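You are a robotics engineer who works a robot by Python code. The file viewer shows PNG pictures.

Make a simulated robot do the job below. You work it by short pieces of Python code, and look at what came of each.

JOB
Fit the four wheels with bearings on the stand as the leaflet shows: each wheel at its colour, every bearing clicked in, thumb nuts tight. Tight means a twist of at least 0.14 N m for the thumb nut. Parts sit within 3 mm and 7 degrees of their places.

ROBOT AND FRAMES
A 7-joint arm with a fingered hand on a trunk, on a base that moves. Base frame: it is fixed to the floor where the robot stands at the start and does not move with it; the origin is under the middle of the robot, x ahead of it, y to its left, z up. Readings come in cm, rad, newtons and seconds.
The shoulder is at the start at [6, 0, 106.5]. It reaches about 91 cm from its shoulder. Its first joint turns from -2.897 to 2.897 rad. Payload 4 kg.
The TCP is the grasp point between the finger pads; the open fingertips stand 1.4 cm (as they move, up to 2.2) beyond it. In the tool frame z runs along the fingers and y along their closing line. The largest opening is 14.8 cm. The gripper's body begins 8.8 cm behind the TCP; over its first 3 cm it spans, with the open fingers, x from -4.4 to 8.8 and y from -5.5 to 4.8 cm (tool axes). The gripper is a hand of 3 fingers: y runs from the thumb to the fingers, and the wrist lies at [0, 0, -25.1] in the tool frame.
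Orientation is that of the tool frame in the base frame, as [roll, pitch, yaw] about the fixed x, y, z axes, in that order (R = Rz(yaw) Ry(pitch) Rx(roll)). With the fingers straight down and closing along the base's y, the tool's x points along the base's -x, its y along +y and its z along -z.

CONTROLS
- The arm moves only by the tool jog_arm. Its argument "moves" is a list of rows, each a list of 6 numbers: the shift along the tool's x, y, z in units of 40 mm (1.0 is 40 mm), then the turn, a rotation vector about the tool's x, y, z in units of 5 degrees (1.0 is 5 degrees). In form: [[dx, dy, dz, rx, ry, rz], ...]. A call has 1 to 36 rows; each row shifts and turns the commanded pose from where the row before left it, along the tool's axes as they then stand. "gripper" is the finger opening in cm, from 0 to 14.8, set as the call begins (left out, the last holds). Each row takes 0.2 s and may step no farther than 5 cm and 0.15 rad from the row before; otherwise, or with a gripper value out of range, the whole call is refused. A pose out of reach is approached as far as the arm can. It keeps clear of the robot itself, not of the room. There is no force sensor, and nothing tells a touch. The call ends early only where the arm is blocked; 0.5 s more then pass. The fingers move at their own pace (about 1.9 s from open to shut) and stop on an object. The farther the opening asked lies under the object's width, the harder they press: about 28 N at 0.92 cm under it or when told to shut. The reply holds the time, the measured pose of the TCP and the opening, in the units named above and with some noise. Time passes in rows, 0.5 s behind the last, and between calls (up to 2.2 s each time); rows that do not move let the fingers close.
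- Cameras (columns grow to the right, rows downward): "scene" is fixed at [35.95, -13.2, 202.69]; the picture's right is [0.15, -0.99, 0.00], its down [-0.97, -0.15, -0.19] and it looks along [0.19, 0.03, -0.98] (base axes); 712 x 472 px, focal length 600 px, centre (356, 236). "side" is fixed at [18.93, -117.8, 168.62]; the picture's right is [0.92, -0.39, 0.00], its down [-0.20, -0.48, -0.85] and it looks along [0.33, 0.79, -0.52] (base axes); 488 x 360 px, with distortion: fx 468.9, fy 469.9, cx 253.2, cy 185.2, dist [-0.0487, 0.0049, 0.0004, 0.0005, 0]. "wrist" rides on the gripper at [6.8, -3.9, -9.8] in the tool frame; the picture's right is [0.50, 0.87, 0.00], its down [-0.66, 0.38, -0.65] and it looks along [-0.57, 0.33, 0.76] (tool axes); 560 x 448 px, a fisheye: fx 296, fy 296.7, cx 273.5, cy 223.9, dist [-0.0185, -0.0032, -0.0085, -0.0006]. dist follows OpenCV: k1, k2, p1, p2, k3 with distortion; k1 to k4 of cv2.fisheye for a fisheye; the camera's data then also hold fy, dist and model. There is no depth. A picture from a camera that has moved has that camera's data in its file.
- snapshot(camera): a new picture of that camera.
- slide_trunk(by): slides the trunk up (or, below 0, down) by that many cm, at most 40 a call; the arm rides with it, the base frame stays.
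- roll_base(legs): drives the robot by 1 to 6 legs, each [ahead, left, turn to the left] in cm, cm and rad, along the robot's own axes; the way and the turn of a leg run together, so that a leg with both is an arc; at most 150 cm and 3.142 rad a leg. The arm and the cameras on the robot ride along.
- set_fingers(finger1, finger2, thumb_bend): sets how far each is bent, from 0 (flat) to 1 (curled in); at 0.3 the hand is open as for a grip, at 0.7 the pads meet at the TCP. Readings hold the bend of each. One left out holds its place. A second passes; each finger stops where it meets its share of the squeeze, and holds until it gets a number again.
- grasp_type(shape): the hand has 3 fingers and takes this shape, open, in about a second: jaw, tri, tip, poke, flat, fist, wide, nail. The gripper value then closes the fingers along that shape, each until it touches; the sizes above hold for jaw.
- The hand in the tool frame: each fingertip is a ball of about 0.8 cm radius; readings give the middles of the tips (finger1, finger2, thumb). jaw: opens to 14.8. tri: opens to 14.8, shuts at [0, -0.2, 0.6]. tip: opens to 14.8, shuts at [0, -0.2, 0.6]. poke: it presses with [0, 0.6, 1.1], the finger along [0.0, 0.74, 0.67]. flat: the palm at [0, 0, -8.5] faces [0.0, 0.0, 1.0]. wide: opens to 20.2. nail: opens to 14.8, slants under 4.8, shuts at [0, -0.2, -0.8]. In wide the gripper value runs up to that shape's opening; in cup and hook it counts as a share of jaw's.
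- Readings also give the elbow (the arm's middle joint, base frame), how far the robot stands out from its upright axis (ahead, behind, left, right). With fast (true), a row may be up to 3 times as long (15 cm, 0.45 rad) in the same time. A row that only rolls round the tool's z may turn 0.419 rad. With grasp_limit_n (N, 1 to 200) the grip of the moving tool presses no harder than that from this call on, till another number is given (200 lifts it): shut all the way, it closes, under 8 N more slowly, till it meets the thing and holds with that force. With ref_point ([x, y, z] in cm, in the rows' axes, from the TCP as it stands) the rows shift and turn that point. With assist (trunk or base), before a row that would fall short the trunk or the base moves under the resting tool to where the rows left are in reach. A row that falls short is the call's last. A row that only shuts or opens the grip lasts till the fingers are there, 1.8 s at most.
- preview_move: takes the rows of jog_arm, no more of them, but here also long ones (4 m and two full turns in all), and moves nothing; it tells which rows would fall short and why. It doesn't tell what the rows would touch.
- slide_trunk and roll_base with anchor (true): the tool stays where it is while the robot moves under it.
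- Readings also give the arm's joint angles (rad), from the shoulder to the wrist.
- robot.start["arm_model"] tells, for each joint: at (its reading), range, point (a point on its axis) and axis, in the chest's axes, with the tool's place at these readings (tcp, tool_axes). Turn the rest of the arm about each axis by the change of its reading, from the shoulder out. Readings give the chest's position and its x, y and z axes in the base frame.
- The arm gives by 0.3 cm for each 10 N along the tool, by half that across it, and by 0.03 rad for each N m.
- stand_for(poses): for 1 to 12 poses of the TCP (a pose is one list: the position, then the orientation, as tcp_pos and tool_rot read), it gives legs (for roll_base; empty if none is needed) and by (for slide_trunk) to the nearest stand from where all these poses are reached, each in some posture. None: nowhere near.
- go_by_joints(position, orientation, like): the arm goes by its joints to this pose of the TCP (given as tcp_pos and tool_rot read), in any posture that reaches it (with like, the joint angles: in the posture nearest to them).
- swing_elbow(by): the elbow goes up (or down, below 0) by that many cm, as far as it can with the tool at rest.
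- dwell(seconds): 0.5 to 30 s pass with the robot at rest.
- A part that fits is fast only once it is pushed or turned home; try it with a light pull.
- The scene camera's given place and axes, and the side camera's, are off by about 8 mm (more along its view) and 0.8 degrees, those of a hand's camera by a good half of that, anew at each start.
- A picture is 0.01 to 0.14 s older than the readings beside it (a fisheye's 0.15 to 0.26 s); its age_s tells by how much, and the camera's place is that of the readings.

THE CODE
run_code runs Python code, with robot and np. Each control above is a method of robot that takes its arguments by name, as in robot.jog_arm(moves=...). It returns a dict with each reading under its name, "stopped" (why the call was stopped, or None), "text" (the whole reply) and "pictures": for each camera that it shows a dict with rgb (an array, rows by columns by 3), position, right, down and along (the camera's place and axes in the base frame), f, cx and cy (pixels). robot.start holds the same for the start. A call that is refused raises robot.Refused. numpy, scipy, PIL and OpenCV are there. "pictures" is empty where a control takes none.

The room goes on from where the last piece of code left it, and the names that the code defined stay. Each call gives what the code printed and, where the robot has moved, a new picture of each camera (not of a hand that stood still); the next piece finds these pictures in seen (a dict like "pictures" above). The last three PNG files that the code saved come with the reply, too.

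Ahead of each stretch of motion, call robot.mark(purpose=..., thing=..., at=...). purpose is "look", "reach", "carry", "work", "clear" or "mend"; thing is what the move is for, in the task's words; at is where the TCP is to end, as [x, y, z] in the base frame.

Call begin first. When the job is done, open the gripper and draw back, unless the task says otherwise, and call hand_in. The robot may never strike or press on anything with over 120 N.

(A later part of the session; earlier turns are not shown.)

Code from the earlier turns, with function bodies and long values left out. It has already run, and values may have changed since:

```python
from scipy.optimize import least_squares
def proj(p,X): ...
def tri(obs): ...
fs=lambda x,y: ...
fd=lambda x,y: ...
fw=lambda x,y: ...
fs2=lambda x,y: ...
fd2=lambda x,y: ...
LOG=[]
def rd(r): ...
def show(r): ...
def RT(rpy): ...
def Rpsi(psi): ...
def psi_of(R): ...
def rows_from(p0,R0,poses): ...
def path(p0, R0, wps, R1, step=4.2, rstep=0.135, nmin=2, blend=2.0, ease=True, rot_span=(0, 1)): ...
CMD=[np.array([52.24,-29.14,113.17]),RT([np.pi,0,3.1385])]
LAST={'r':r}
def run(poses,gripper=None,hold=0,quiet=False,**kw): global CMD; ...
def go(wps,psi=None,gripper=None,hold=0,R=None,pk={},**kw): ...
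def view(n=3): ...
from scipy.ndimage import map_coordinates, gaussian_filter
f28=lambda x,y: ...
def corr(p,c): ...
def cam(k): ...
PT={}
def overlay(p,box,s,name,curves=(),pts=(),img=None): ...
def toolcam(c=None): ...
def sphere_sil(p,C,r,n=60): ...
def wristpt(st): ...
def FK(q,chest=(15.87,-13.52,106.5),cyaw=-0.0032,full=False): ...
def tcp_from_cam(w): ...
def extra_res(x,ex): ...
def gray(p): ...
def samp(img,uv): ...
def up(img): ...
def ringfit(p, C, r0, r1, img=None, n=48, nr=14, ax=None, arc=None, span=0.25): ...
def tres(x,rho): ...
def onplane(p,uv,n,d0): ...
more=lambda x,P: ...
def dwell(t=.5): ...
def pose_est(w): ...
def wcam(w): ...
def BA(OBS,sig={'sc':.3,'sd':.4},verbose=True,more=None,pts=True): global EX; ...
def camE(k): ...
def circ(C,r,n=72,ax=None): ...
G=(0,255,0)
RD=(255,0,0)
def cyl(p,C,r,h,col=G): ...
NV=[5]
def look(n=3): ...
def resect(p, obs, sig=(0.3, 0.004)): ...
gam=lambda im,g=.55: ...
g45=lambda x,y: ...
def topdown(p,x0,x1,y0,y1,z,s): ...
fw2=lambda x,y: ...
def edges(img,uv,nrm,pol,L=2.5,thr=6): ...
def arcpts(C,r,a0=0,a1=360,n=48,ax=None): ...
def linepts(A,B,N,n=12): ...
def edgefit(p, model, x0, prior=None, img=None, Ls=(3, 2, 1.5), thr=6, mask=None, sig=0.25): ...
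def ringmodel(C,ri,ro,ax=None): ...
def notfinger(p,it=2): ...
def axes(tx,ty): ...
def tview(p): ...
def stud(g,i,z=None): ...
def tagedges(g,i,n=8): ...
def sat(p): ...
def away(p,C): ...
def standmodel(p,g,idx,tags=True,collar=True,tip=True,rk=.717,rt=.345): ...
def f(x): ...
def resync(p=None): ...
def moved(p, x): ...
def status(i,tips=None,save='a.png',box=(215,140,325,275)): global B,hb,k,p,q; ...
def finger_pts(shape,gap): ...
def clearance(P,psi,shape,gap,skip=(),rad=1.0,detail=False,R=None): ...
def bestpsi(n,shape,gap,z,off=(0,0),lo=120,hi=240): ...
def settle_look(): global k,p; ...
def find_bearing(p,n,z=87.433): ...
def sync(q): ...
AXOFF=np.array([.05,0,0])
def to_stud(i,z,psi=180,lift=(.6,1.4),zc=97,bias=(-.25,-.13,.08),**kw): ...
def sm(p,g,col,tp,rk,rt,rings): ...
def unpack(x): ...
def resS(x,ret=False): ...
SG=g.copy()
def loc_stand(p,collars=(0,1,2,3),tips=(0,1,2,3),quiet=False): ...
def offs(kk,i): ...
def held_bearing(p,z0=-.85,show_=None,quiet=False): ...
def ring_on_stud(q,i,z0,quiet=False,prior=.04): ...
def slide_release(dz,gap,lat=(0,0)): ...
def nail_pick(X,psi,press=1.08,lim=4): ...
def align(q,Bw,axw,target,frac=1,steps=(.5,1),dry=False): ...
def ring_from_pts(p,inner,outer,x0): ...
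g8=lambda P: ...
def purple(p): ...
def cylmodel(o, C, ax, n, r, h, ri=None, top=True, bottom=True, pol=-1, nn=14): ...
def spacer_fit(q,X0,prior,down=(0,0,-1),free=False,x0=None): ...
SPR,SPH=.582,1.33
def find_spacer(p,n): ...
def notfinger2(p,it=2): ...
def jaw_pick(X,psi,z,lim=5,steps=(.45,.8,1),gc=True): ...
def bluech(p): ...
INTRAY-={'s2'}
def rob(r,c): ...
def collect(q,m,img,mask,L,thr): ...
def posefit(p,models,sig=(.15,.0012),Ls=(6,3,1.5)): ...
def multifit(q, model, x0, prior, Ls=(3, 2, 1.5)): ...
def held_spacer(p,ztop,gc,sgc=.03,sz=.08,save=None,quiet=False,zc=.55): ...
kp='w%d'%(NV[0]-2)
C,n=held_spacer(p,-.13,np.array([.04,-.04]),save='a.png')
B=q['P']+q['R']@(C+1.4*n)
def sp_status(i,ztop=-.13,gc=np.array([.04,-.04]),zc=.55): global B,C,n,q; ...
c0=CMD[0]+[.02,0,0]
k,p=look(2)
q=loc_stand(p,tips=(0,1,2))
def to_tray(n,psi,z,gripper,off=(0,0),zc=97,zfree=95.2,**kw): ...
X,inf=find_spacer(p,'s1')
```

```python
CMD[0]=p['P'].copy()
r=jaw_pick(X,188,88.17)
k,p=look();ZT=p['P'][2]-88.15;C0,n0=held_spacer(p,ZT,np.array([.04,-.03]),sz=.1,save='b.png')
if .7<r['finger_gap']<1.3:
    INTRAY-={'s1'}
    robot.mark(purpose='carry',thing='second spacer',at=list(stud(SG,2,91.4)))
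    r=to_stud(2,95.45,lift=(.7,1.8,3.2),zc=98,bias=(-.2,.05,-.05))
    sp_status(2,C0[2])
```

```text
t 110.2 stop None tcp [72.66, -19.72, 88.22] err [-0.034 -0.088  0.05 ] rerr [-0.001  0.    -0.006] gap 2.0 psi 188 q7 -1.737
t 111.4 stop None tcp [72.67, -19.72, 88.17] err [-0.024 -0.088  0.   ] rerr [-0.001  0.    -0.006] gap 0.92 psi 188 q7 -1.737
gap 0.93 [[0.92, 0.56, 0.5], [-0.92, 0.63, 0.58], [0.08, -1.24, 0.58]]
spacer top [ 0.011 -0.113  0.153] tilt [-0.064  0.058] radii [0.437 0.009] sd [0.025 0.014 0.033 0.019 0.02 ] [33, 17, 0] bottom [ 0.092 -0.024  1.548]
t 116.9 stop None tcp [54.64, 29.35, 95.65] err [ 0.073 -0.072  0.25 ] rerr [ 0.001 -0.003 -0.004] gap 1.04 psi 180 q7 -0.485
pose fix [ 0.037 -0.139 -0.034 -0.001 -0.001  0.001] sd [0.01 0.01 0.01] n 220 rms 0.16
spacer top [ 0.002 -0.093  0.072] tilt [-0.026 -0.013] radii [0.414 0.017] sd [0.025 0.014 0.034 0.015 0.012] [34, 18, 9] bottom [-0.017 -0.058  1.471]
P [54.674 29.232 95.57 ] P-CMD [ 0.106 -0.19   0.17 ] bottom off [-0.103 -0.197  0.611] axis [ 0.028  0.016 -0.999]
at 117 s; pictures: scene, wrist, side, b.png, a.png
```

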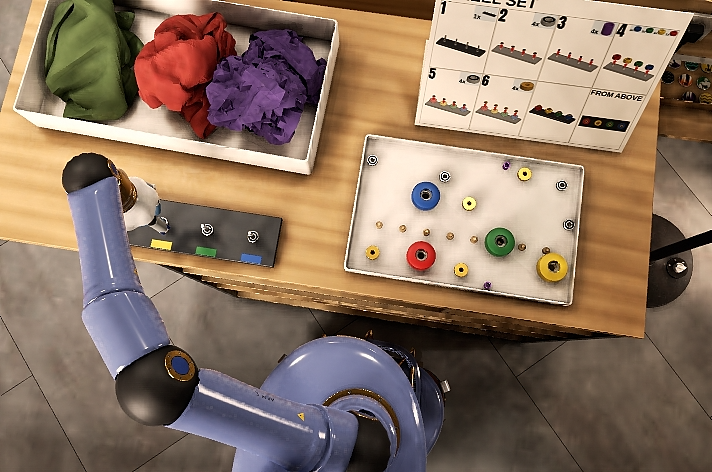

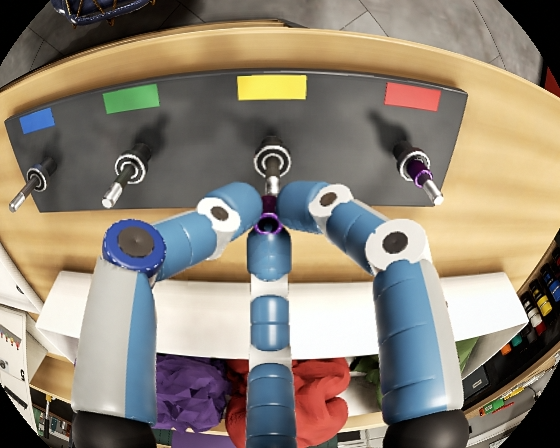

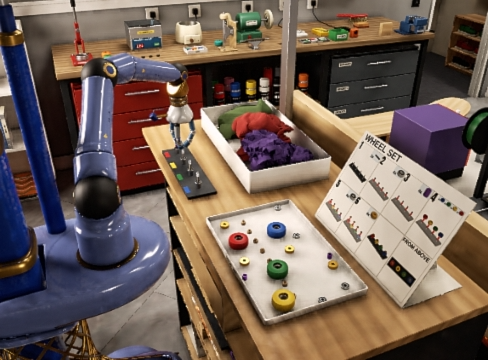

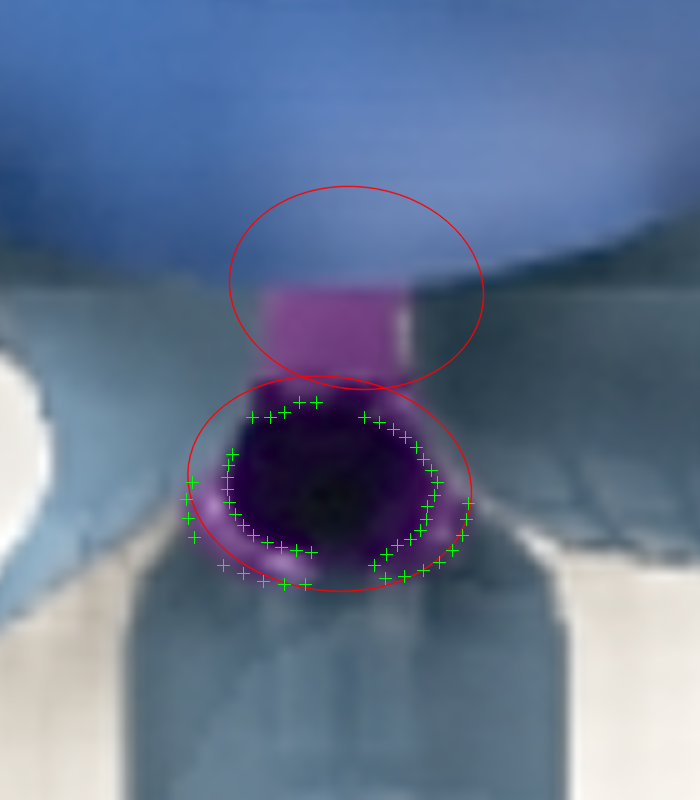

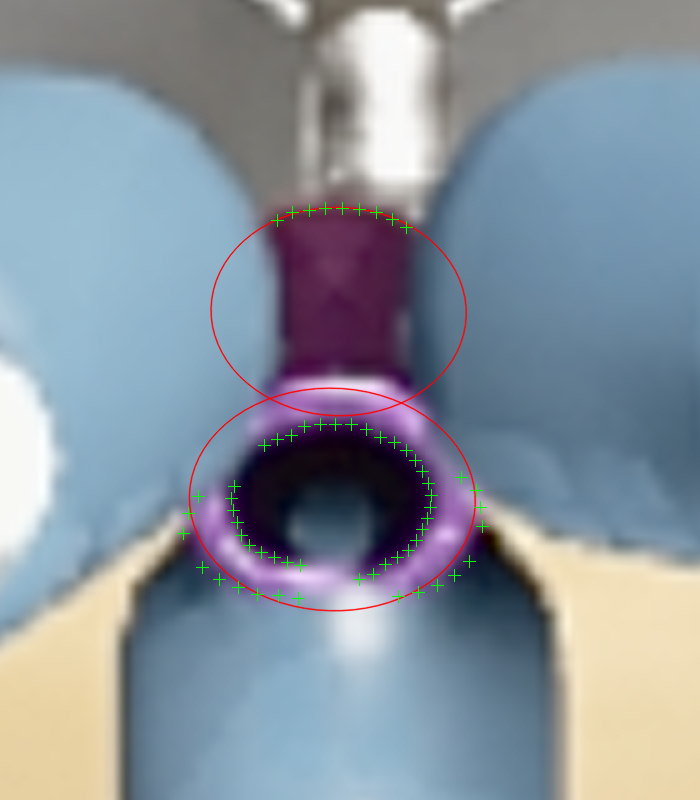

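```python
CMD[0]=q['P'].copy();ZT=C[2]
d=stud(SG,2,SG[6]+.2)+AXOFF+[-.03,0,0]-B
r=run([(CMD[0]+d,CMD[1])])
sp_status(2,ZT)
```

```text
t 118.1 stop None tcp [54.88, 29.66, 95.24] err [0.134 0.231 0.081] rerr [ 0.001 -0.003 -0.004] gap 0.99 psi 180 q7 -0.483
pose fix [ 0.014 -0.154 -0.049 -0.    -0.001  0.   ] sd [0.009 0.01  0.01 ] n 220 rms 0.17
spacer top [ 0.015 -0.102  0.056] tilt [-0.025 -0.019] radii [0.412 0.024] sd [0.026 0.014 0.034 0.015 0.012] [34, 15, 9] bottom [-0.011 -0.067  1.455]
P [54.857 29.525 95.18 ] P-CMD [0.111 0.096 0.021] bottom off [0.072 0.091 0.237] axis [ 0.033  0.013 -0.999]
at 119 s; pictures: scene, wrist, side, a.png
```

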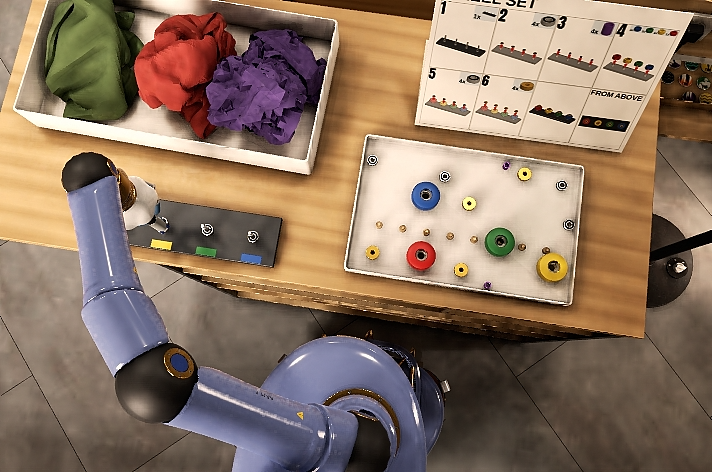

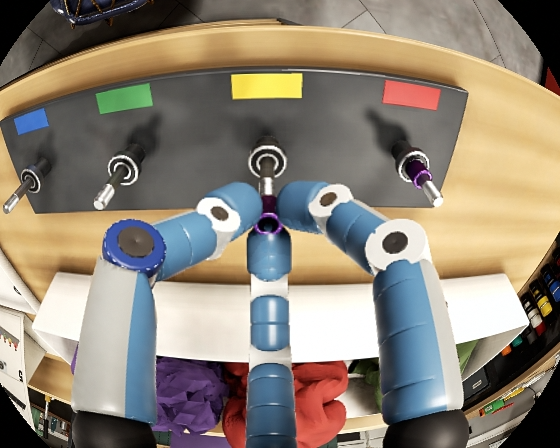

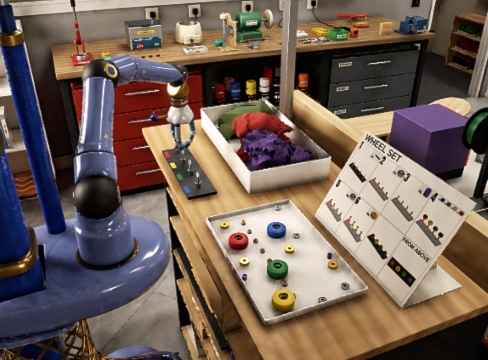

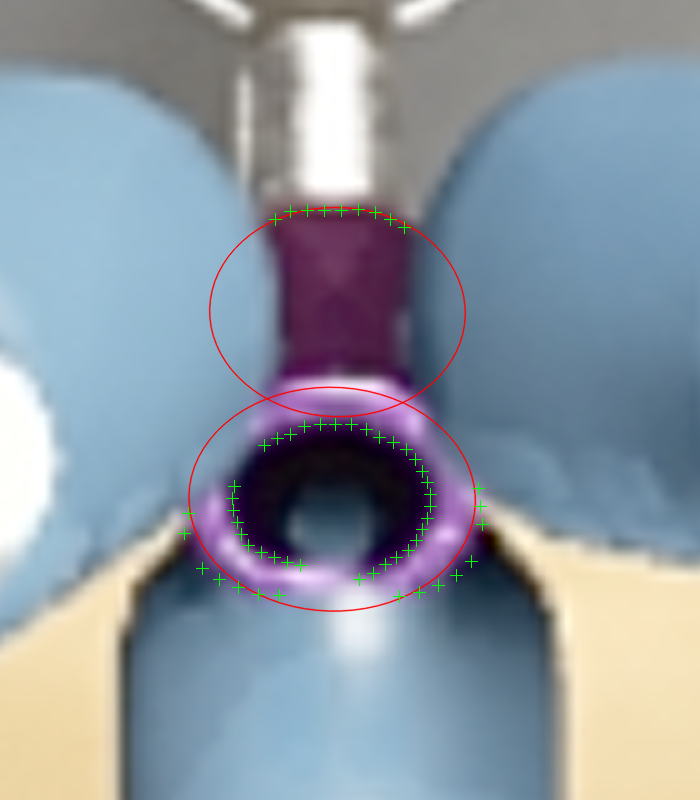

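```python
c0=CMD[0]+[-.08,-.07,0]
r=run([(c0-[0,0,z],CMD[1]) for z in(.1,.4,.75,1.15)])
sp_status(2,ZT)
```

```text
t 119.7 stop None tcp [54.84, 29.57, 94.0] err [ 0.174  0.211 -0.009] rerr [ 0.    -0.003 -0.006] gap 0.97 psi 180 q7 -0.49
pose fix [ 0.012 -0.113 -0.02   0.    -0.001 -0.001] sd [0.008 0.009 0.009] n 220 rms 0.16
spacer top [ 0.056 -0.129  0.05 ] tilt [-0.083 -0.038] radii [0.42  0.042] sd [0.027 0.015 0.036 0.02  0.014] [32, 16, 8] bottom [ 0.003 -0.012  1.444]
P [54.834 29.436 93.966] P-CMD [ 0.167  0.077 -0.043] bottom off [ 0.063  0.056 -0.966] axis [ 0.078  0.054 -0.995]
at 120 s; pictures: scene, wrist, side, a.png
```

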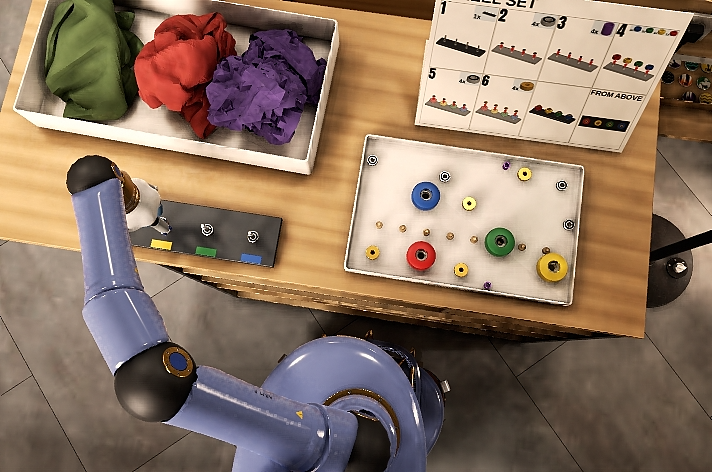

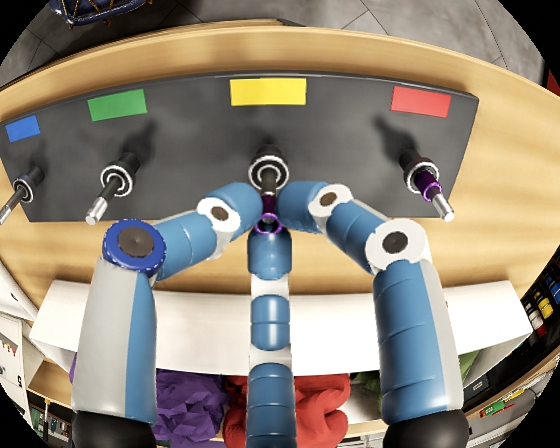

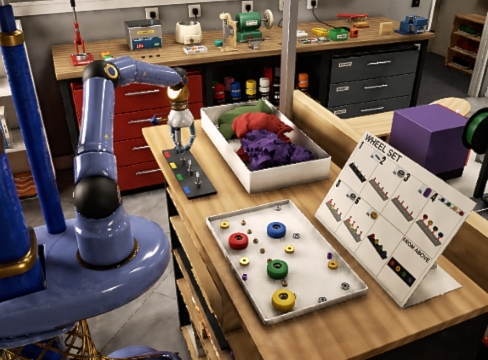

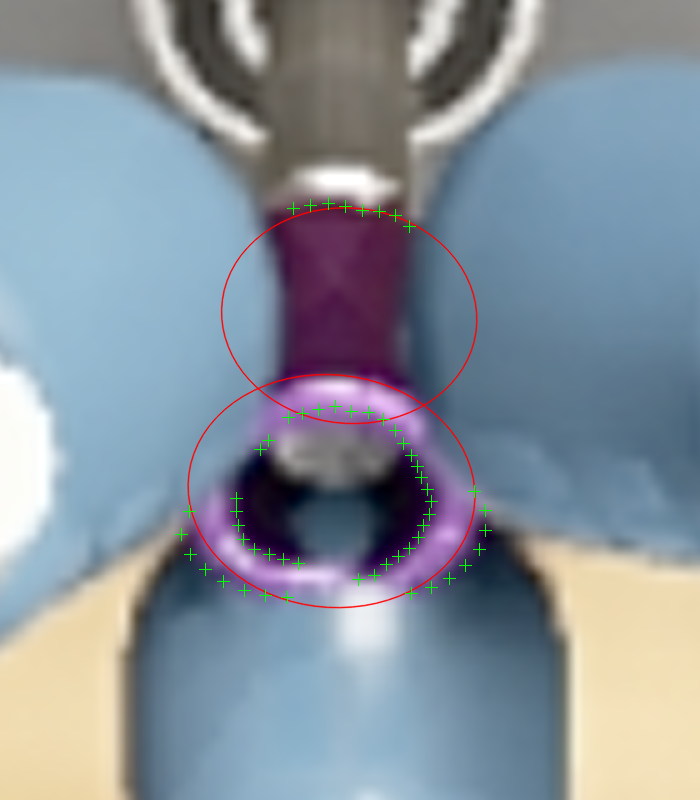

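```python
r=slide_release(2.45,1.9,(-.04,-.02))
k,p=look(2);q=loc_stand(p,tips=(0,1,3));print(q['P'],q['P']-CMD[0]);CMD[0]=q['P'].copy()
overlay(p,(215,160,325,295),5,'b.png',img=gam(p['rgbf'],.7),curves=[(proj(q,circ(stud(SG,2,SG[5]+2.1)+AXOFF,.6)),RD)])
robot.mark(purpose='reach',thing='third spacer',at=[*PT['s3'][:2],88.3])
r=to_tray('s3',120,91.4,1.7,off=(.1,-.1))
settle_look();X,inf=find_spacer(p,'s3')
overlay(p,(130,60,430,320),5,'a.png',pts=[(e,G) for e in inf['E'][::3]],curves=[(proj(p,np.linspace([x_,-50,88.12],[x_,-20,88.12],40)),RD) for x_ in(78.6,79.0)]+[(proj(p,np.linspace([78.6,-50,86.73],[78.6,-20,86.73],40)),G)])
```

```text
t 121.5 stop None tcp [54.82, 29.45, 91.68] err [0.194 0.111 0.121] rerr [ 0.001 -0.002 -0.003] gap 0.97 psi 180 q7 -0.503
t 122.6 stop None tcp [54.83, 29.47, 91.67] err [0.204 0.131 0.111] rerr [ 0.001 -0.002 -0.003] gap 1.89 psi 180 q7 -0.501
pose fix [-0.036 -0.109  0.009 -0.001 -0.001 -0.   ] sd [0.006 0.007 0.009] n 181 rms 0.16
[54.835 29.406 91.649] [0.208 0.067 0.09 ]
t 127.3 stop None tcp [76.56, -35.59, 91.22] err [-0.29  0.11 -0.18] rerr [ 0.006 -0.002 -0.007] gap 1.66 psi 120 q7 -0.778
spacer [ 76.778 -35.377  88.15 ] vs map [0.028 0.223 0.   ] rel [ 0.235  0.19  -3.053] rms 0.23 60
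at 128 s; pictures: scene, wrist, side, b.png, a.png
```

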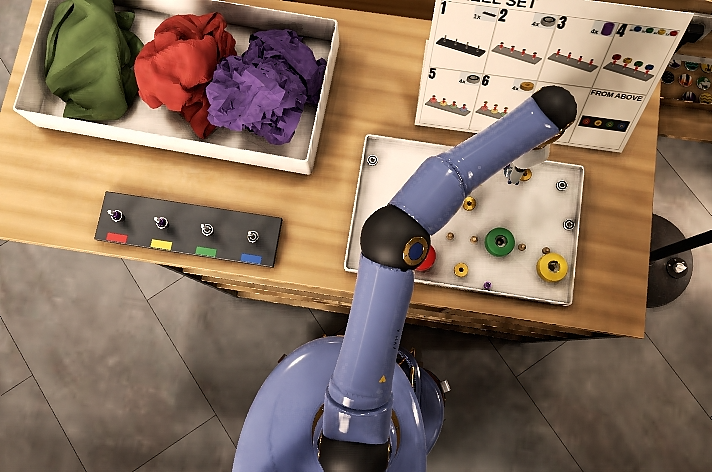

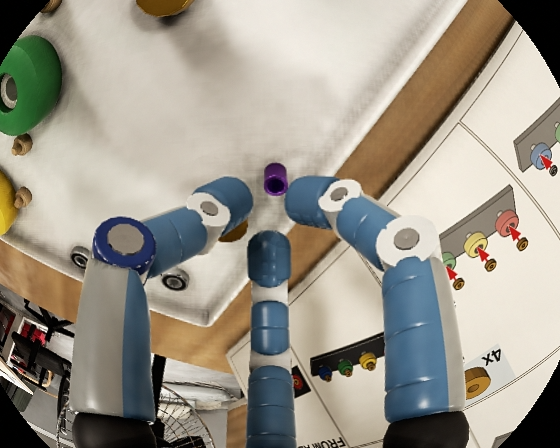

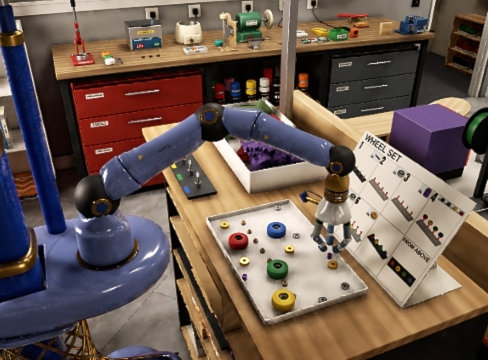

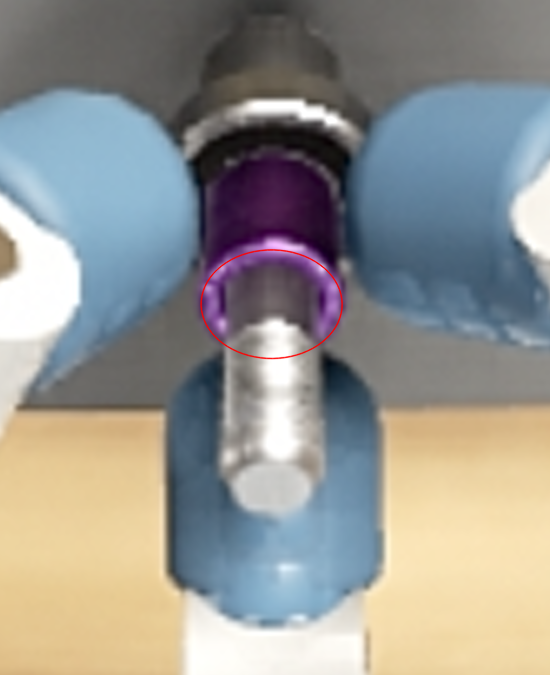

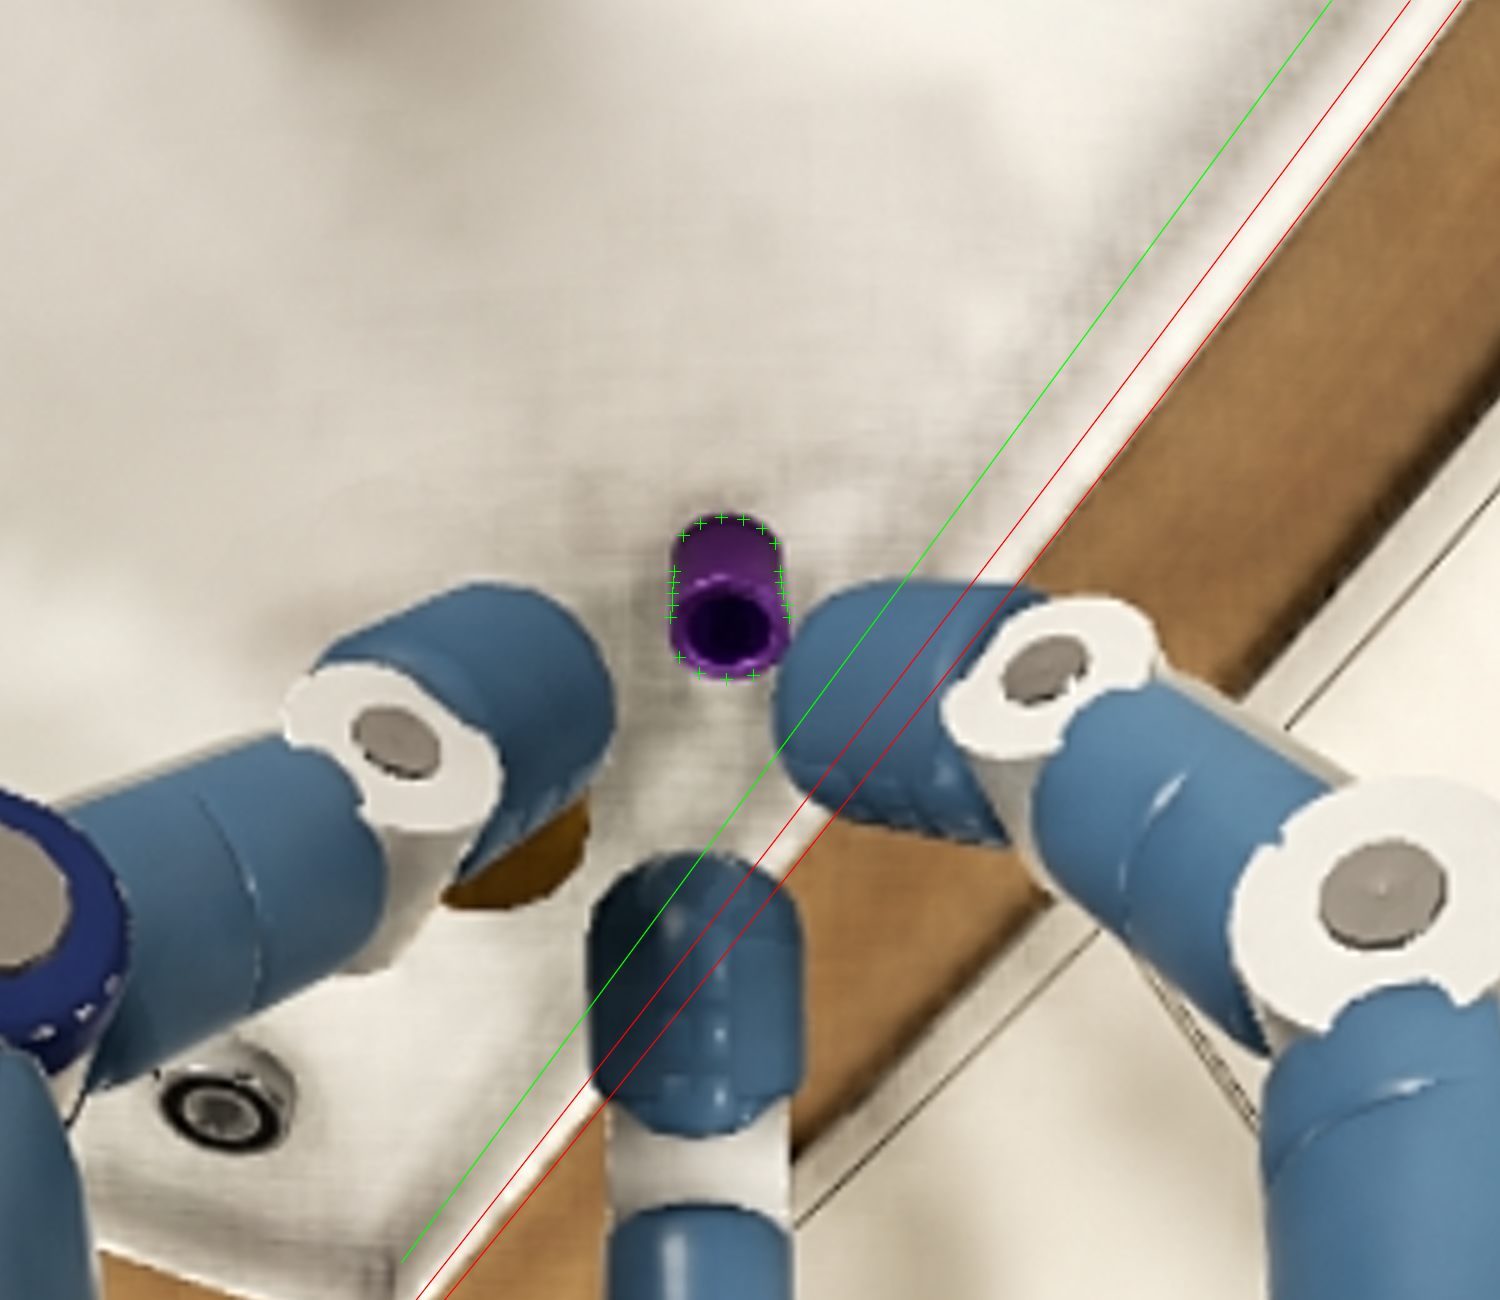

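```python
CMD[0]=p['P'].copy()
r=jaw_pick(X+[-.13,0,0],120,88.22)
k,p=look();ZT=p['P'][2]-88.15;C0,n0=held_spacer(p,ZT,np.array([.04,-.04]),sz=.1,save='b.png')
if .7<r['finger_gap']<1.3:
    INTRAY-={'s3'}
    robot.mark(purpose='carry',thing='third spacer',at=list(stud(SG,1,91.4)))
    r=to_stud(1,95.4,lift=(.7,1.8,3.2),zc=98,bias=(-.22,.08,-.05))
    sp_status(1,C0[2])
```

```text
t 128.6 stop None tcp [76.63, -35.52, 88.04] err [-0.088 -0.113 -0.18 ] rerr [ 0.006 -0.002 -0.007] gap 1.66 psi 120 q7 -0.791
t 129.6 stop None tcp [76.66, -35.48, 88.1] err [-0.058 -0.073 -0.12 ] rerr [ 0.004 -0.004 -0.007] gap 0.88 psi 120 q7 -0.791
gap 0.89 [[1.11, 0.57, 0.49], [-1.08, 0.54, 0.48], [-0.03, -1.04, 0.61]]
spacer top [ 0.101  0.077 -0.117] tilt [ 0.049 -0.052] radii [ 0.401 -0.006] sd [0.027 0.016 0.036 0.016 0.013] [34, 22, 8] bottom [0.029 0.008 1.28 ]
t 134.8 stop None tcp [54.76, 20.35, 95.33] err [ 0.241 -0.187 -0.02 ] rerr [-0.002 -0.002 -0.007] gap 0.86 psi 180 q7 -0.623
pose fix [-0.01  -0.043 -0.021 -0.001 -0.001  0.   ] sd [0.01 0.01 0.01] n 220 rms 0.20
spacer top [ 0.105  0.114 -0.156] tilt [ 0.052 -0.029] radii [0.408 0.01 ] sd [0.025 0.015 0.033 0.014 0.012] [38, 22, 8] bottom [0.065 0.04  1.242]
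P [54.735 20.298 95.354] P-CMD [ 0.216 -0.239  0.004] bottom off [-0.035 -0.092  0.624] axis [ 0.002 -0.06  -0.998]
at 135 s; pictures: scene, wrist, side, b.png, a.png
```

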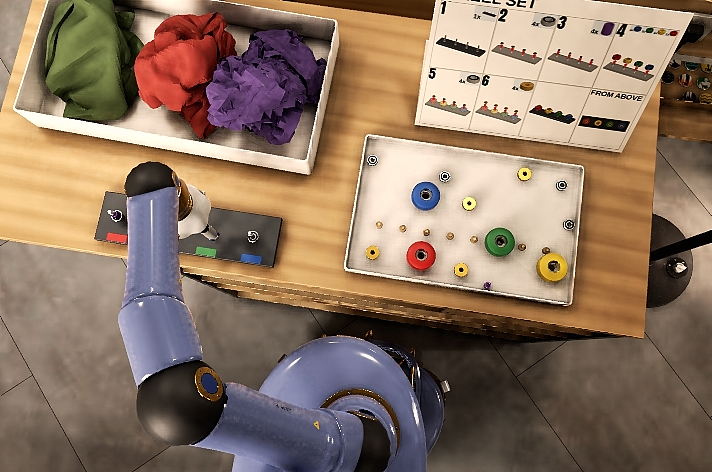

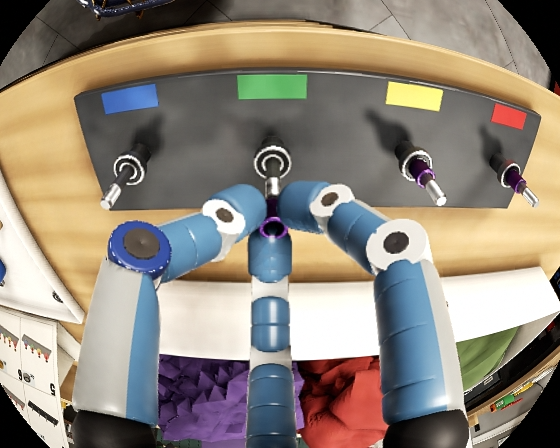

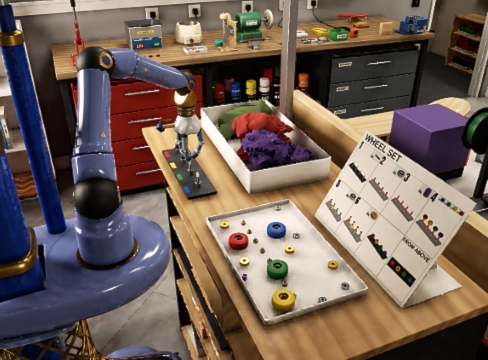

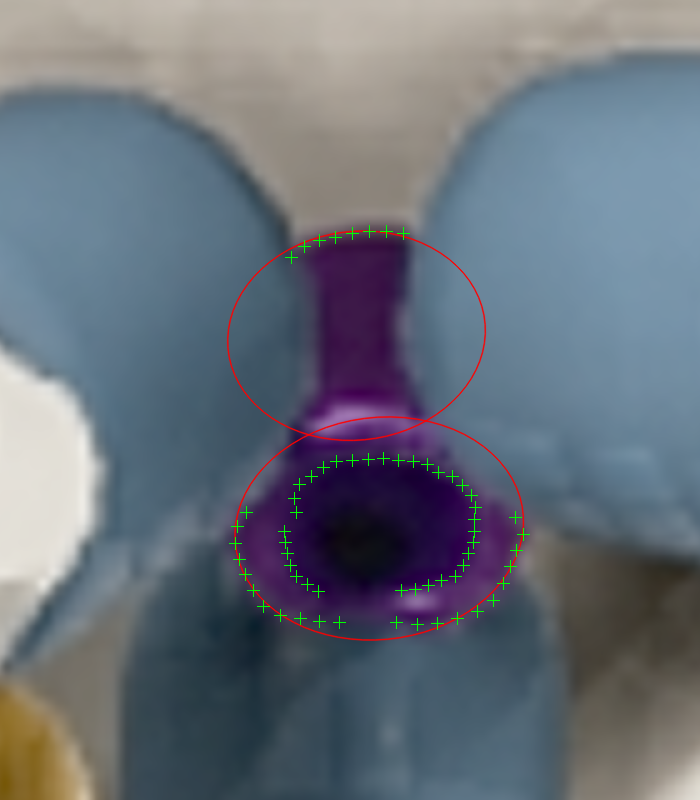

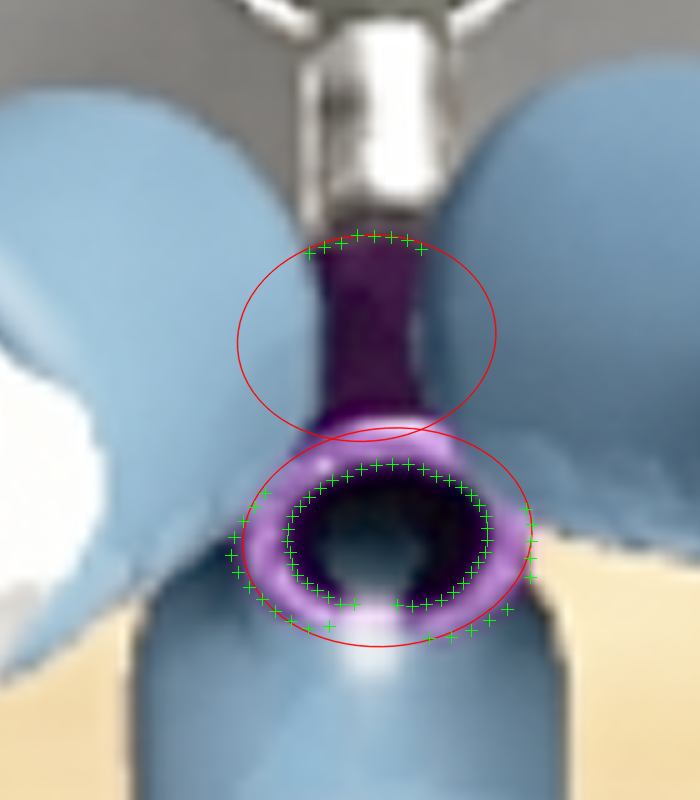

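```python
GCS=np.array([.09,.09])
C,n=held_spacer(p,-.15,GCS);B=q['P']+q['R']@(C+1.4*n);off=B-stud(SG,1,SG[6])-AXOFF;print(off,q['R']@n)
CMD[0]=q['P'].copy();ZT=C[2]
c0=CMD[0]+[-off[0]-.05,-off[1]-.02,0]
r=run([(c0-[0,0,z],CMD[1]) for z in(.35,.7,1.05,1.5)])
sp_status(1,ZT,GCS)
```

```text
spacer top [ 0.085  0.126 -0.129] tilt [ 0.031 -0.008] radii [0.41  0.014] sd [0.025 0.015 0.033 0.014 0.013] [38, 24, 7] bottom [0.074 0.082 1.271]
[-0.021 -0.051  0.596] [-0.005 -0.031 -0.999]
t 136.4 stop None tcp [54.67, 20.49, 93.89] err [-0.037  0.161  0.036] rerr [ 0.001 -0.002 -0.006] gap 0.76 psi 180 q7 -0.632
pose fix [ 0.022 -0.003  0.018 -0.    -0.    -0.   ] sd [0.008 0.009 0.011] n 206 rms 0.20
spacer top [ 0.102  0.059 -0.138] tilt [-0.042 -0.031] radii [0.406 0.015] sd [0.027 0.016 0.036 0.015 0.015] [32, 22, 8] bottom [0.059 0.118 1.26 ]
P [54.704 20.429 93.913] P-CMD [-0.003  0.1    0.059] bottom off [-0.024  0.101 -0.835] axis [ 0.051  0.019 -0.999]
at 137 s; pictures: scene, wrist, side, a.png
```

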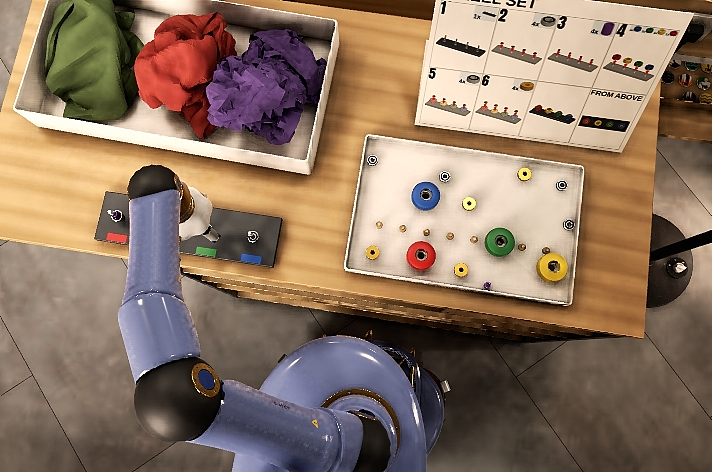

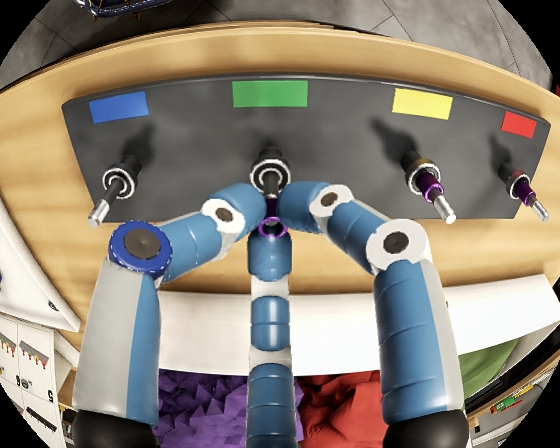

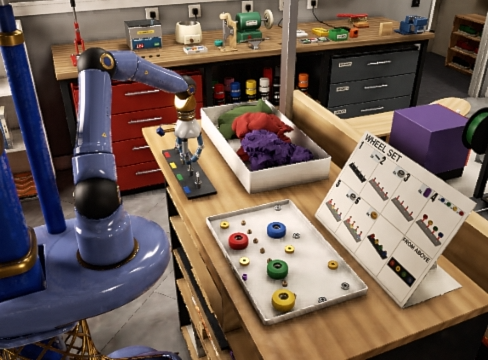

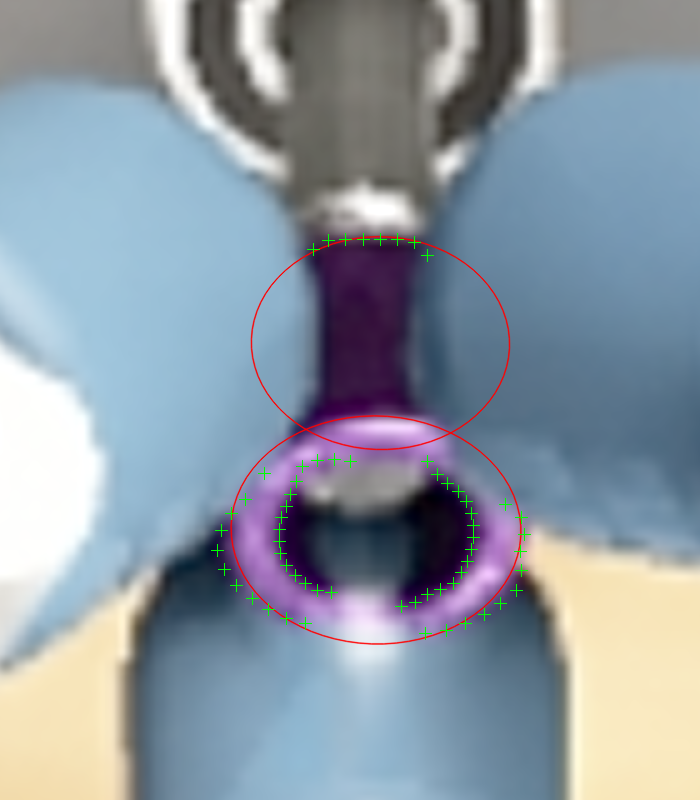

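```python
r=slide_release(2.55,2.1,(0,-.04))
k,p=look(2);q=loc_stand(p,tips=(0,2,3));print(q['P'],q['P']-CMD[0]);CMD[0]=q['P'].copy()
overlay(p,(215,160,325,295),5,'b.png',img=gam(p['rgbf'],.7),curves=[(proj(q,circ(stud(SG,1,SG[5]+2.1)+AXOFF,.6)),RD)])
for d in LOG:
    if d.get('shape')=='jaw' and d['finger_gap']<4 and d['clock']>90 and int(d['clock']*10)%3==0: print(d['finger_gap'],d['bend'],np.hypot(*np.array(d['fingertips'])[:,:2].T).round(2))
def path_yaw(p0,psi0,wps,psi1,step=4.2,rstep=.145,blend=3,rot_span=(0,1),nmin=2):
    # like path(), with the turn about the upright given by the two bearings (any size)
    n=max(nmin,2)
    while True:
        ps=path(p0,np.eye(3),wps,np.eye(3),step=step,nmin=n,blend=blend);n=len(ps)
        v=np.zeros(n);i0,i1=int(round(rot_span[0]*n)),int(round(rot_span[1]*n));v[i0:i1]=1
        if i1-i0>=5: v[i0]=v[i1-1]=.5
        u=np.cumsum(v)/max(v.sum(),1e-9)
        if v.sum()>0 and np.radians(abs(psi1-psi0))/v.sum()<=rstep: break
        n+=1
    return [(a[0],Rpsi(psi0+(psi1-psi0)*x)) for a,x in zip(ps,u)]
H=PT['s4'][:2]+[-.72,0]
c0=CMD[0].copy();pre=[(np.r_[c0[:2],z],Rpsi(ps_)) for z,ps_ in((93.1,176),(95.3,168))]
ps=pre+path_yaw(pre[-1][0],168,[np.r_[c0[:2],97.5],np.r_[H+[0,4],96],np.r_[H,93.5],np.r_[H,91.6]],0,rot_span=(0,.96))
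print(len(ps),robot.preview_move(moves=rows_from(*CMD,ps))['text'])
robot.mark(purpose='reach',thing='fourth spacer',at=[*H,88.2])
r=run(ps)
settle_look();X,inf=find_spacer(p,'s4');print(LAST['r']['bend'],LAST['r']['fingertips'])
overlay(p,(130,60,430,320),5,'a.png',pts=[(e,G) for e in inf['E'][::3]],curves=[(proj(p,np.linspace([x_,-50,88.12],[x_,-20,88.12],40)),RD) for x_ in(51.55,51.15)]+[(proj(p,np.linspace([51.55,-50,86.73],[51.55,-20,86.73],40)),G)])
```

```text
t 138.0 stop None tcp [54.77, 20.48, 91.47] err [0.063 0.191 0.166] rerr [ 0.    -0.003 -0.008] gap 0.75 psi 180 q7 -0.663
t 139.2 stop None tcp [54.54, 20.57, 91.42] err [-0.167  0.281  0.116] rerr [-0.001 -0.003 -0.008] gap 1.99 psi 180 q7 -0.665
pose fix [-0.005 -0.044 -0.023 -0.    -0.001  0.   ] sd [0.006 0.007 0.009] n 200 rms 0.15
[54.608 20.539 91.443] [-0.099  0.25   0.139]
2.04 [0.65, 0.64, 0.64] [1.69 1.88 1.85]
2.04 [0.65, 0.64, 0.64] [1.69 1.88 1.85]
0.86 [0.68, 0.68, 0.67] [1.14 1.25 1.22]
0.97 [0.68, 0.68, 0.67] [1.18 1.24 1.22]
1.91 [0.65, 0.65, 0.65] [1.76 1.7  1.74]
2.0 [0.65, 0.65, 0.64] [1.76 1.7  1.81]
0.93 [0.68, 0.68, 0.67] [1.08 1.12 1.24]
0.97 [0.68, 0.68, 0.67] [1.16 1.24 1.17]
0.97 [0.68, 0.68, 0.67] [1.16 1.24 1.17]
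1.66 [0.66, 0.66, 0.66] [1.64 1.57 1.7 ]
0.88 [0.68, 0.68, 0.68] [1.25 1.21 1.04]
0.86 [0.68, 0.68, 0.68] [1.2  1.21 0.98]
0.75 [0.68, 0.67, 0.68] [1.12 1.27 1.1 ]
1.99 [0.65, 0.64, 0.65] [1.78 1.85 1.82]
25 every row is in reach
fingertips at the last pose, as now bent (base frame): [[52.4, -36.1, 90.9], [49.7, -34.5, 90.8], [52.5, -33.0, 90.8]]
t 144.6 stop None tcp [51.77, -34.43, 91.43] err [-0.03  0.08 -0.17] rerr [ 0.001 -0.    -0.009] gap 1.99 psi 360 q7 0.738
spacer [ 52.711 -34.39   88.15 ] vs map [0.191 0.12  0.   ] rel [ 1.029  0.069 -3.29 ] rms 0.31 63
[0.65, 0.64, 0.65] [[1.5, 0.96, 0.53], [-1.61, 0.91, 0.54], [-0.03, -1.82, 0.65]]
at 145 s; pictures: scene, wrist, side, b.png, a.png
```

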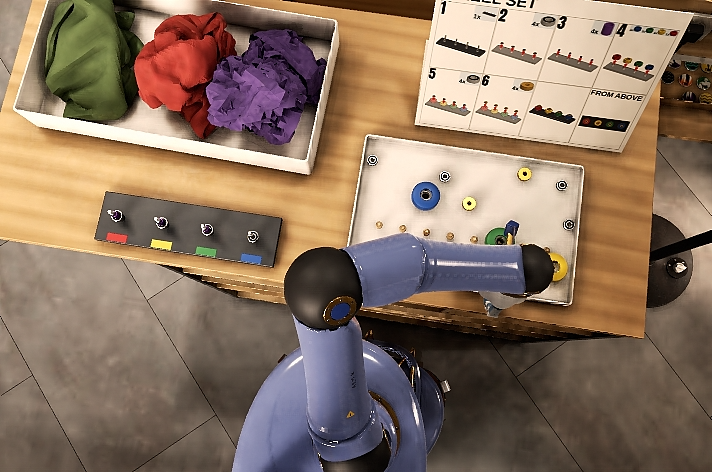

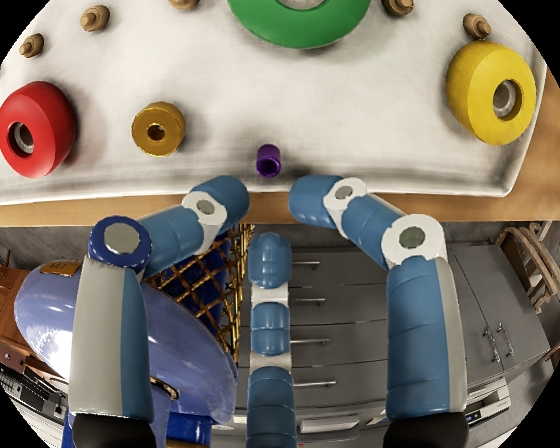

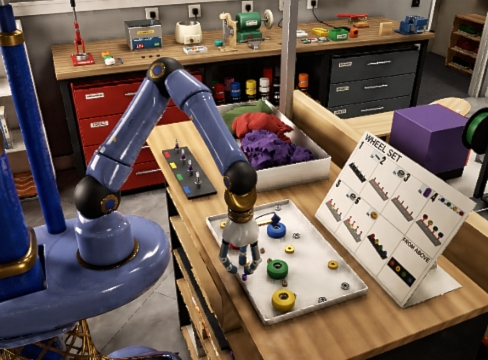

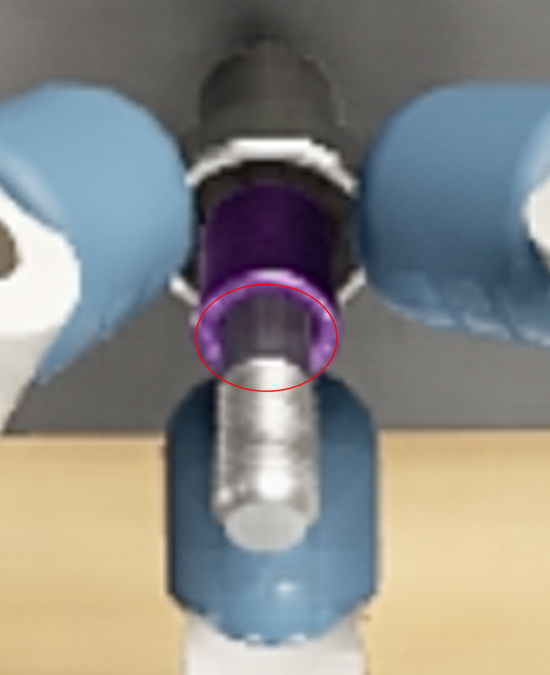

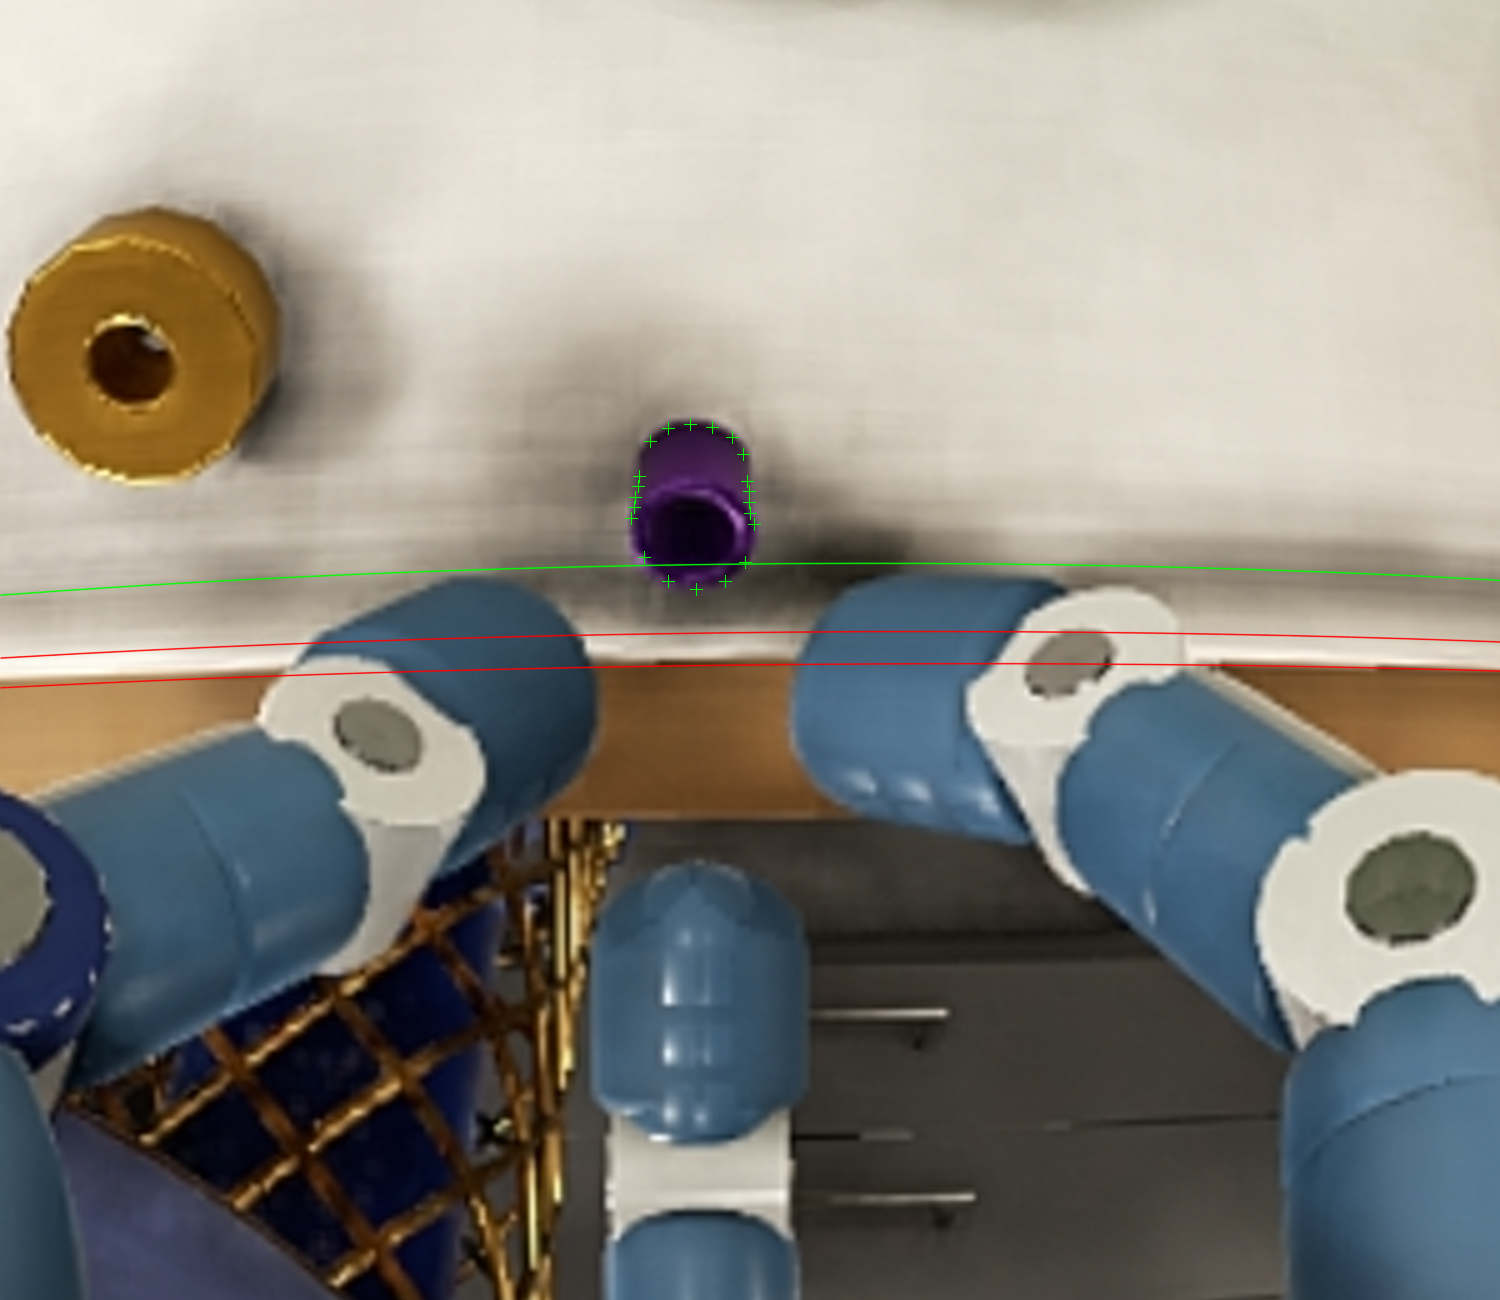

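```python
CMD[0]=p['P'].copy()
t=np.r_[X[0]-.78,X[1]+.0,88.2];c0=CMD[0].copy();R=Rpsi(0)
r=run([(np.r_[t[:2],c0[2]+(t[2]-c0[2])*u],R) for u in(.35,.7,.92,1)],grasp_limit_n=4)
settle_look();x,inf=spacer_fit(dict(p,mask=notfinger2(p)),X,lambda x:[(x[2]-88.15)/.003,x[3]/.001,x[4]/.001]);print(x[:3]-p['P'],inf['n'],LAST['r']['fingertips'])
overlay(p,(200,150,340,290),8,'a.png',img=gam(p['rgbf'],.7))
```

```text
t 146.2 stop None tcp [51.9, -34.46, 88.06] err [-0.031 -0.07  -0.14 ] rerr [ 0.001 -0.    -0.008] gap 1.99 psi 360 q7 0.689
[0.975 0.036 0.019] 58 [[1.5, 0.96, 0.53], [-1.61, 0.91, 0.54], [-0.03, -1.82, 0.65]]
at 147 s; pictures: scene, wrist, side, a.png
```

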